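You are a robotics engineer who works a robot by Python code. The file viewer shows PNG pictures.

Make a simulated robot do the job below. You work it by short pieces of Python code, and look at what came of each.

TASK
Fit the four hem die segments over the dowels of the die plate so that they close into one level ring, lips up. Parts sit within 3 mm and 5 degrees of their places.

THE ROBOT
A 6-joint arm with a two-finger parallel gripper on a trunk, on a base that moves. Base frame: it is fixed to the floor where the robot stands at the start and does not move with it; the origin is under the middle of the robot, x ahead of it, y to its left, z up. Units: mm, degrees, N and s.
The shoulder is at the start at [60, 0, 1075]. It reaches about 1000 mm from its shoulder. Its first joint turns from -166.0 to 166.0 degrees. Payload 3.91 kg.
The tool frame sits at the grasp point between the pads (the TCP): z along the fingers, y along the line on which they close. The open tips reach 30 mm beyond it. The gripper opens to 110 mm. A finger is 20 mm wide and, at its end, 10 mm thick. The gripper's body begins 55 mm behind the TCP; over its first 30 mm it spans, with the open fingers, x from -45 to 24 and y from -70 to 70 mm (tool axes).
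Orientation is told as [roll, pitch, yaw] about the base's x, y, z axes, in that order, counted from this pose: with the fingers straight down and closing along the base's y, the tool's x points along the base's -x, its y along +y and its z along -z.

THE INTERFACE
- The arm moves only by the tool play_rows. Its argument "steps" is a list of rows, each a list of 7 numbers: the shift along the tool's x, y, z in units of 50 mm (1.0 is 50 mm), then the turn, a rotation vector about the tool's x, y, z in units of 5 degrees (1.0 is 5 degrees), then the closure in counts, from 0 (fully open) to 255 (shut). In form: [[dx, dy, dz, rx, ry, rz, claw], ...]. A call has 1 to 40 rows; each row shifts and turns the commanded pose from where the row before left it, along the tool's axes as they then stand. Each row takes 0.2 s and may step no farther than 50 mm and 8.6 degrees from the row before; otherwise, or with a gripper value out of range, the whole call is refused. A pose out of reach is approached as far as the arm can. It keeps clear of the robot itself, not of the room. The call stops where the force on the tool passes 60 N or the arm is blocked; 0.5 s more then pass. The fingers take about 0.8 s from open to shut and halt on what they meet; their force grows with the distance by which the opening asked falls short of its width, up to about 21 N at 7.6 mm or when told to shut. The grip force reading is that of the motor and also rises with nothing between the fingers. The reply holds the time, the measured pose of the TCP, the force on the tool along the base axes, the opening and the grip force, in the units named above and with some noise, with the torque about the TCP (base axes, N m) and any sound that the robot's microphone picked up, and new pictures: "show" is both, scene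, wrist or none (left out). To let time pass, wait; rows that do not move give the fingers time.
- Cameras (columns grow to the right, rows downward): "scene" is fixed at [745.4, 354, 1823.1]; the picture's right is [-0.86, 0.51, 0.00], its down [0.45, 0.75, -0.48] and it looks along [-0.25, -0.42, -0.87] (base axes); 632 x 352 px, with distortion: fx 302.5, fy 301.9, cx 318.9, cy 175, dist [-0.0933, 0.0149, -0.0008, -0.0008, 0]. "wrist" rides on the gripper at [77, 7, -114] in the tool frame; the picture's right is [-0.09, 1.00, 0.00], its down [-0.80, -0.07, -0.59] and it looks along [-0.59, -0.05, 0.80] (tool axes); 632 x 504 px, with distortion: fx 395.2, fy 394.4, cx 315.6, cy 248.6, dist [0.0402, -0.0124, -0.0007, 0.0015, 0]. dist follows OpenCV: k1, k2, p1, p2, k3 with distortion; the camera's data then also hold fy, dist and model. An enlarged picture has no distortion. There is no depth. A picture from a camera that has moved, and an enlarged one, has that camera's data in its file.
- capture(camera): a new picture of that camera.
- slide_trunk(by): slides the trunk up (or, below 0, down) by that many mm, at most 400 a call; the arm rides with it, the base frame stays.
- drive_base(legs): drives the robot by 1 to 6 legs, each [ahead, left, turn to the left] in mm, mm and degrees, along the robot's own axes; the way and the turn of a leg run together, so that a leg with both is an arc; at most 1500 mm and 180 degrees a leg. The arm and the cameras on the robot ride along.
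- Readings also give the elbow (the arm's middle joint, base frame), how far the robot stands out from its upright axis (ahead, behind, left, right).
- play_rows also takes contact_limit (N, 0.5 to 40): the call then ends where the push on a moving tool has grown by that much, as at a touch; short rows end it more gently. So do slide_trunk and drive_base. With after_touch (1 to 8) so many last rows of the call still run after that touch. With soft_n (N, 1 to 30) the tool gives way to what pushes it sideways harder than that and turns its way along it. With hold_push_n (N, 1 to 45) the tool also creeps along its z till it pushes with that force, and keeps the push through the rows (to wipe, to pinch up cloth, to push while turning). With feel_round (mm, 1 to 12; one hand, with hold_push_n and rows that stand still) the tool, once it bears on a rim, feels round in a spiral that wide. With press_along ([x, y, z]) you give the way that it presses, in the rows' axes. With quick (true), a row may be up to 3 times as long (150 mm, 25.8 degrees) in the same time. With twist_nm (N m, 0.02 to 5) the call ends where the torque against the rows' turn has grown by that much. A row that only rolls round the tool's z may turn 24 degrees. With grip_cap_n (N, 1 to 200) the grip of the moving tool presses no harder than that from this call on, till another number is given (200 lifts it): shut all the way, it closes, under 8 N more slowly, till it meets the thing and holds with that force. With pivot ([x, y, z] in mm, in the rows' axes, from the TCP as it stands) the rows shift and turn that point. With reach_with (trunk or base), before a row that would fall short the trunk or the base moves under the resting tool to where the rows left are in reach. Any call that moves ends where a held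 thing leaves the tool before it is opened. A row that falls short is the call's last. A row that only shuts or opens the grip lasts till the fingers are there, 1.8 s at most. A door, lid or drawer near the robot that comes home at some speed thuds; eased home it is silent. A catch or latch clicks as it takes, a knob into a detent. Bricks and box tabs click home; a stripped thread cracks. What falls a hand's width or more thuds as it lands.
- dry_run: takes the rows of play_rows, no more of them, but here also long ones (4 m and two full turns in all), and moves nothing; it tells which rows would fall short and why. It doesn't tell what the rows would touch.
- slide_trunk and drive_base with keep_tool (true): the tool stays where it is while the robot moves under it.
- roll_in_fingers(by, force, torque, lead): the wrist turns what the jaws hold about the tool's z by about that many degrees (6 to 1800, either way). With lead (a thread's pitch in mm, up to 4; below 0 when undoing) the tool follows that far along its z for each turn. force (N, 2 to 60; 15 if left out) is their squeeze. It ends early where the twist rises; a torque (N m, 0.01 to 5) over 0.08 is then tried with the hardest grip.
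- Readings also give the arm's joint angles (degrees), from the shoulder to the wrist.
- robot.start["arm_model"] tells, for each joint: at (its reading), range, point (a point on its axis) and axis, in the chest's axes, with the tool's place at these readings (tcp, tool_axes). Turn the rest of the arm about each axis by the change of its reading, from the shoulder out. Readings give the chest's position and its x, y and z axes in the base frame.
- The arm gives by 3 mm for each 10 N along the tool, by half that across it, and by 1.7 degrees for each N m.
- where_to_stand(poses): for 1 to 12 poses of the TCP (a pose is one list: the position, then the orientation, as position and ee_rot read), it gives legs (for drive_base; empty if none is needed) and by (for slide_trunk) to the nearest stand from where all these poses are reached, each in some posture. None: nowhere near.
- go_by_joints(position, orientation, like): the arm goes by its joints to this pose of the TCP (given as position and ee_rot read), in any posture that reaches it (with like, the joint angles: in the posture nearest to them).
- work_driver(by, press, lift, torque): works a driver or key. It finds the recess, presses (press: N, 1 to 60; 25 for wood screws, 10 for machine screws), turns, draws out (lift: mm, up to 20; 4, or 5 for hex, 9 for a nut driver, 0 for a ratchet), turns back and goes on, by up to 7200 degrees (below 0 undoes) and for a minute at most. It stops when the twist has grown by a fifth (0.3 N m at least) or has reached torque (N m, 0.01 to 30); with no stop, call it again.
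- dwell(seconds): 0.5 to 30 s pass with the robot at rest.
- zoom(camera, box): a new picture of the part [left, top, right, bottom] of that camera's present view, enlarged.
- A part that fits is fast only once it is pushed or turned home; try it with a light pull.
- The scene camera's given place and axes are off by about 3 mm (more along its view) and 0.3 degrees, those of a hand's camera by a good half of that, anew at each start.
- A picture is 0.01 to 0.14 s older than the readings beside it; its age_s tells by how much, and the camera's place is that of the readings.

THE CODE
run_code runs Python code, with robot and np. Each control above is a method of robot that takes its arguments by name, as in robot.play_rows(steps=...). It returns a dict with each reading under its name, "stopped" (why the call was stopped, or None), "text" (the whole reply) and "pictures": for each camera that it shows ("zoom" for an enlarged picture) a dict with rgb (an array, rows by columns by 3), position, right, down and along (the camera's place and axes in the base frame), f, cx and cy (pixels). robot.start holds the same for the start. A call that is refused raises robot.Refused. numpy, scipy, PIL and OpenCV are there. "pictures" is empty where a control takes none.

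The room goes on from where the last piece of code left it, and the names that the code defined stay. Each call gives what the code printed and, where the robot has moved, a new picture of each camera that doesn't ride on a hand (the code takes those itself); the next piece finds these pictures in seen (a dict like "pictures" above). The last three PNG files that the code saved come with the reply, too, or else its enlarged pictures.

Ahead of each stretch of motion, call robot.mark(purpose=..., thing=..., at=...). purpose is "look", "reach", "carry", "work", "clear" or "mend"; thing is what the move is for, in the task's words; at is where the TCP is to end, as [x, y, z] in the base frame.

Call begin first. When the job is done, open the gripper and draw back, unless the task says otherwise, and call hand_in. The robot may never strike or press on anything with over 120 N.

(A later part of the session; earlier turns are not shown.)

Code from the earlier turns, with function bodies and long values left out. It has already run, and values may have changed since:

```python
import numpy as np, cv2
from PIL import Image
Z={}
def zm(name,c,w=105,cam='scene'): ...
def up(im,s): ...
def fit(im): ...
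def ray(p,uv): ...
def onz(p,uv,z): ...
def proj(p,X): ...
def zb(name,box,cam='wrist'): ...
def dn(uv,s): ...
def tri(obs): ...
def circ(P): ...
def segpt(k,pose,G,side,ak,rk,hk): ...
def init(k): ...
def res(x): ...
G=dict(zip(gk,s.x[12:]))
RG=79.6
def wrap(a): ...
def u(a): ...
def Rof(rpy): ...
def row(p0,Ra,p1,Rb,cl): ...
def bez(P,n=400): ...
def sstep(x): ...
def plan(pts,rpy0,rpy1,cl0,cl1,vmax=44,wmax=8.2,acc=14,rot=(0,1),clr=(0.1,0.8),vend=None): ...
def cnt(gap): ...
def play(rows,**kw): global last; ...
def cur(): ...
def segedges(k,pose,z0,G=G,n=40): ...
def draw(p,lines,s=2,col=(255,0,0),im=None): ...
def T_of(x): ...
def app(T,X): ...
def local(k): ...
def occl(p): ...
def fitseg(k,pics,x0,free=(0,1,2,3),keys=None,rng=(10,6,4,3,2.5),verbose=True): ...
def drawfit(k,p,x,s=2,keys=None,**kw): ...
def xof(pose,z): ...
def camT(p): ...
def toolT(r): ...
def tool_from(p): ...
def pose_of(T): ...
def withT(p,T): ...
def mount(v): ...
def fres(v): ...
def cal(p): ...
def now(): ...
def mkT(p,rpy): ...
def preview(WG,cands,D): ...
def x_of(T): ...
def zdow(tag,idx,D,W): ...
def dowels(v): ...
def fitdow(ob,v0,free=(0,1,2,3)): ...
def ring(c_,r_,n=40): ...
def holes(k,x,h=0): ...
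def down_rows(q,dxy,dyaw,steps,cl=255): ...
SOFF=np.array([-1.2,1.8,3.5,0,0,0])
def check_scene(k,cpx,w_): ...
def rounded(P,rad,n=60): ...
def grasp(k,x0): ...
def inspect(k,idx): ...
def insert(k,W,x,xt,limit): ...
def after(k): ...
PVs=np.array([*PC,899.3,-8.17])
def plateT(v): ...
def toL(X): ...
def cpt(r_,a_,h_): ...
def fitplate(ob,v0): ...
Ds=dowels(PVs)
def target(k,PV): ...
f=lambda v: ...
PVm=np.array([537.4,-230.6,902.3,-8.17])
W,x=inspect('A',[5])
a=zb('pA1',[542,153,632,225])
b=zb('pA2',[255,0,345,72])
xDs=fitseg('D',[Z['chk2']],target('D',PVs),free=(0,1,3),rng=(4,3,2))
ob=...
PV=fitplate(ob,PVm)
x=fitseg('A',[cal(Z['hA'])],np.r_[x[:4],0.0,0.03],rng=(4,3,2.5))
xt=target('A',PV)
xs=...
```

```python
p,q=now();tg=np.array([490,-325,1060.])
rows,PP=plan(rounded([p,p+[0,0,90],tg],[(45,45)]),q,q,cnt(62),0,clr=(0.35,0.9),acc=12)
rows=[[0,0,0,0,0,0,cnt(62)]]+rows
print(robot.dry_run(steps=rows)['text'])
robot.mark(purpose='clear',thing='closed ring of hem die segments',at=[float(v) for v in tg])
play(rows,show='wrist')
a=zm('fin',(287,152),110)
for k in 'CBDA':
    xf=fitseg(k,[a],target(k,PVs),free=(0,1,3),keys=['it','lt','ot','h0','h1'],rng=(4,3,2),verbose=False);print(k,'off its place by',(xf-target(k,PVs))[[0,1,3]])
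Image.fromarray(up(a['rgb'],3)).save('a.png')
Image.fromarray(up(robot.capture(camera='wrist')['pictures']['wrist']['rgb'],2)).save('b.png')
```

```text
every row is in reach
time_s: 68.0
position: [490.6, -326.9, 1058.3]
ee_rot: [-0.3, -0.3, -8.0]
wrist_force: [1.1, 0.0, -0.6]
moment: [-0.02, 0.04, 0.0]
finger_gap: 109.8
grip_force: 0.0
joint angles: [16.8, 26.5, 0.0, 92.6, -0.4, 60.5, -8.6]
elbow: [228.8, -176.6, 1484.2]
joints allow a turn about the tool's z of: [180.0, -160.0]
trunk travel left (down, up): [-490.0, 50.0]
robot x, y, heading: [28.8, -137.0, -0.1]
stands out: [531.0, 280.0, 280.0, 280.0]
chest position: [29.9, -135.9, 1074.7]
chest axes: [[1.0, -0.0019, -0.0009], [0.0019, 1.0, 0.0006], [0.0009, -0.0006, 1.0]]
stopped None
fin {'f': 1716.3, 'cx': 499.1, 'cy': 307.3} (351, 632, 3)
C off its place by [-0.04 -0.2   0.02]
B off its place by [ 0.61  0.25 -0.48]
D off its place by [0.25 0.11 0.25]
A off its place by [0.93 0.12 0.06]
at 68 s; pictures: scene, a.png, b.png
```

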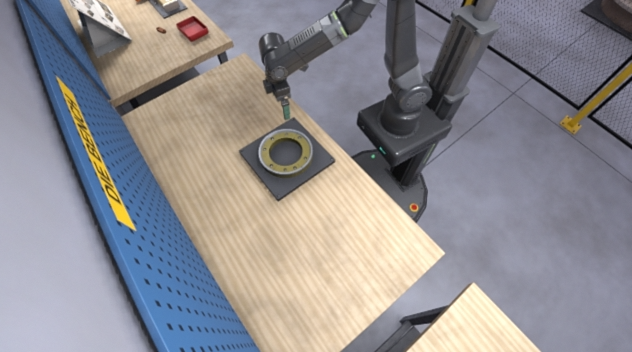

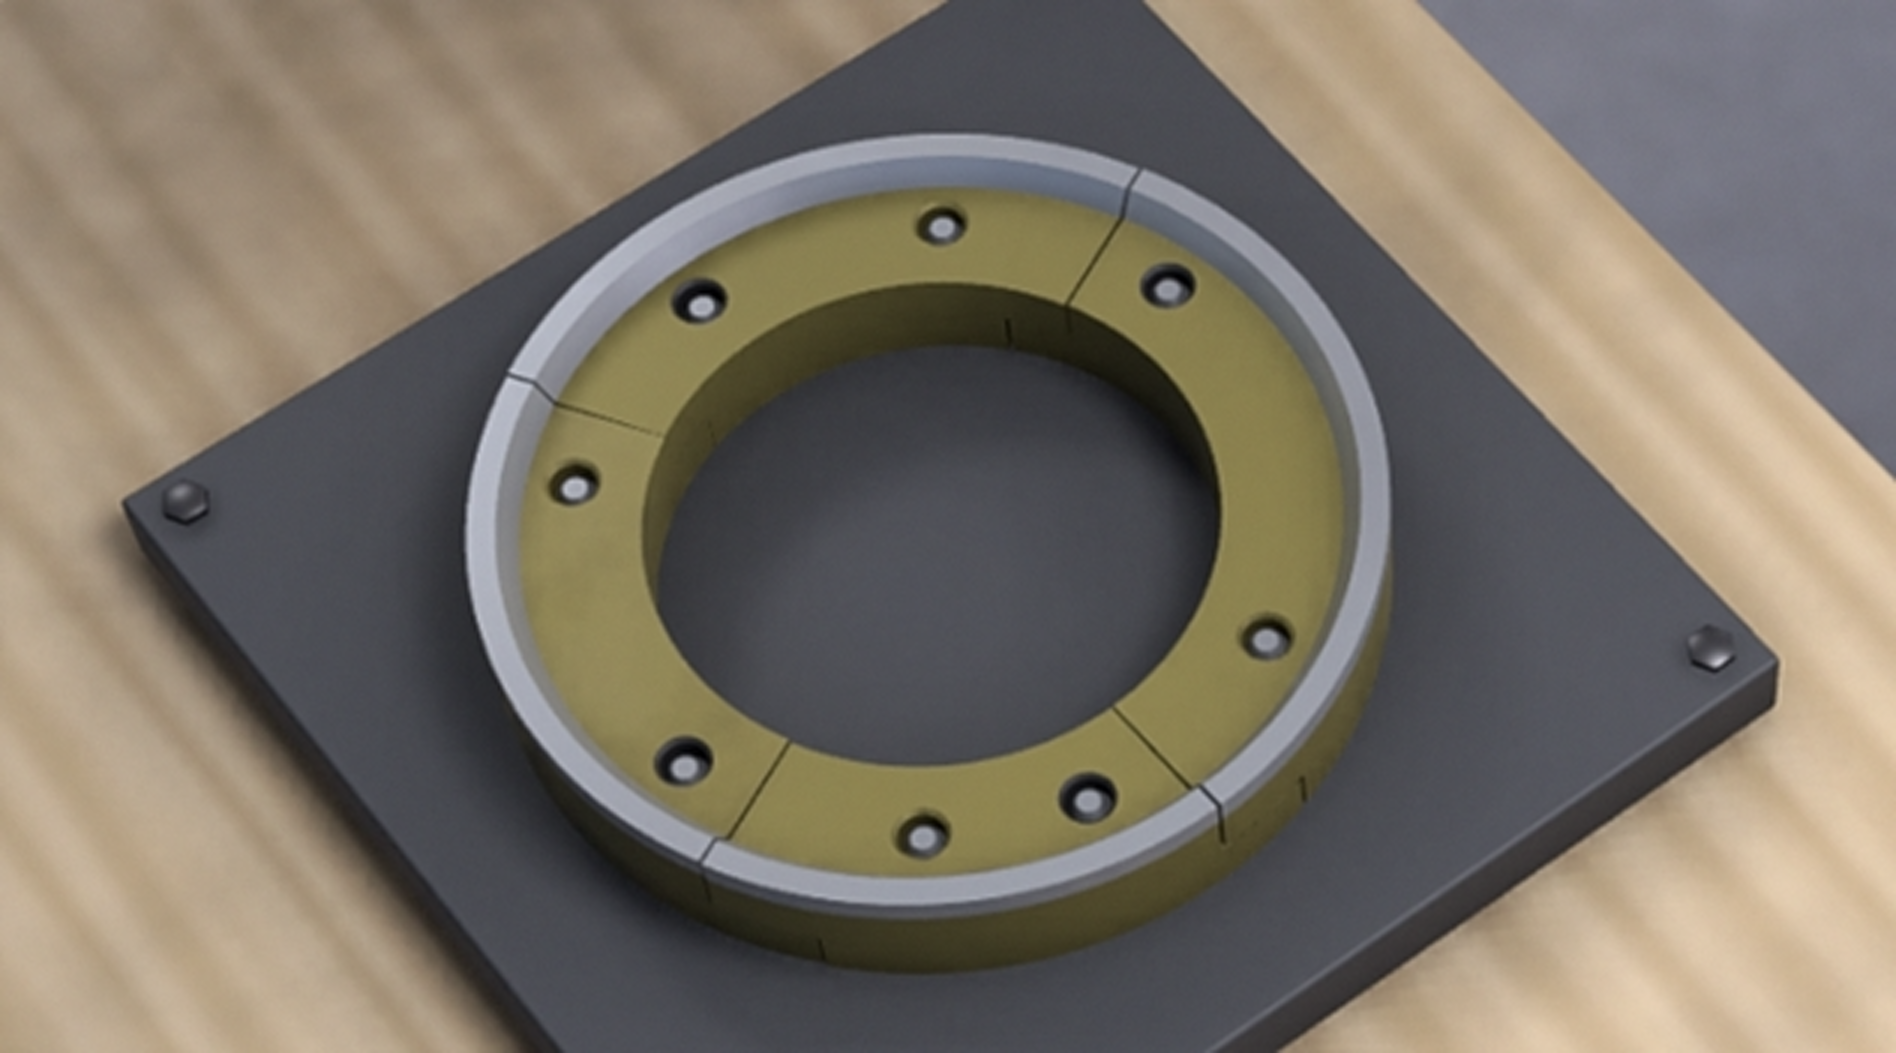

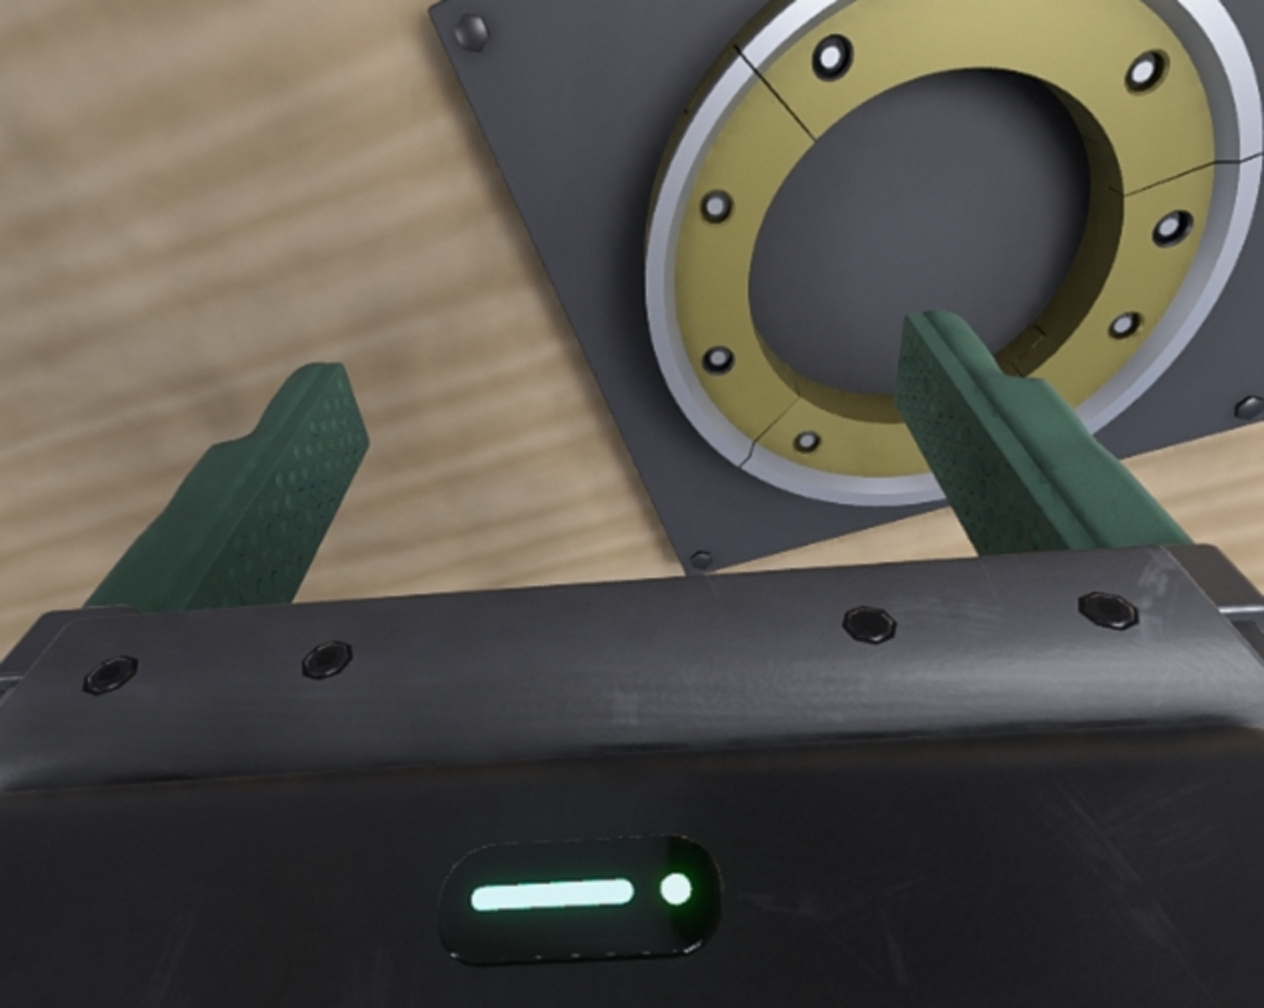

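Request:
hand_in()

```text
Handed in.
```

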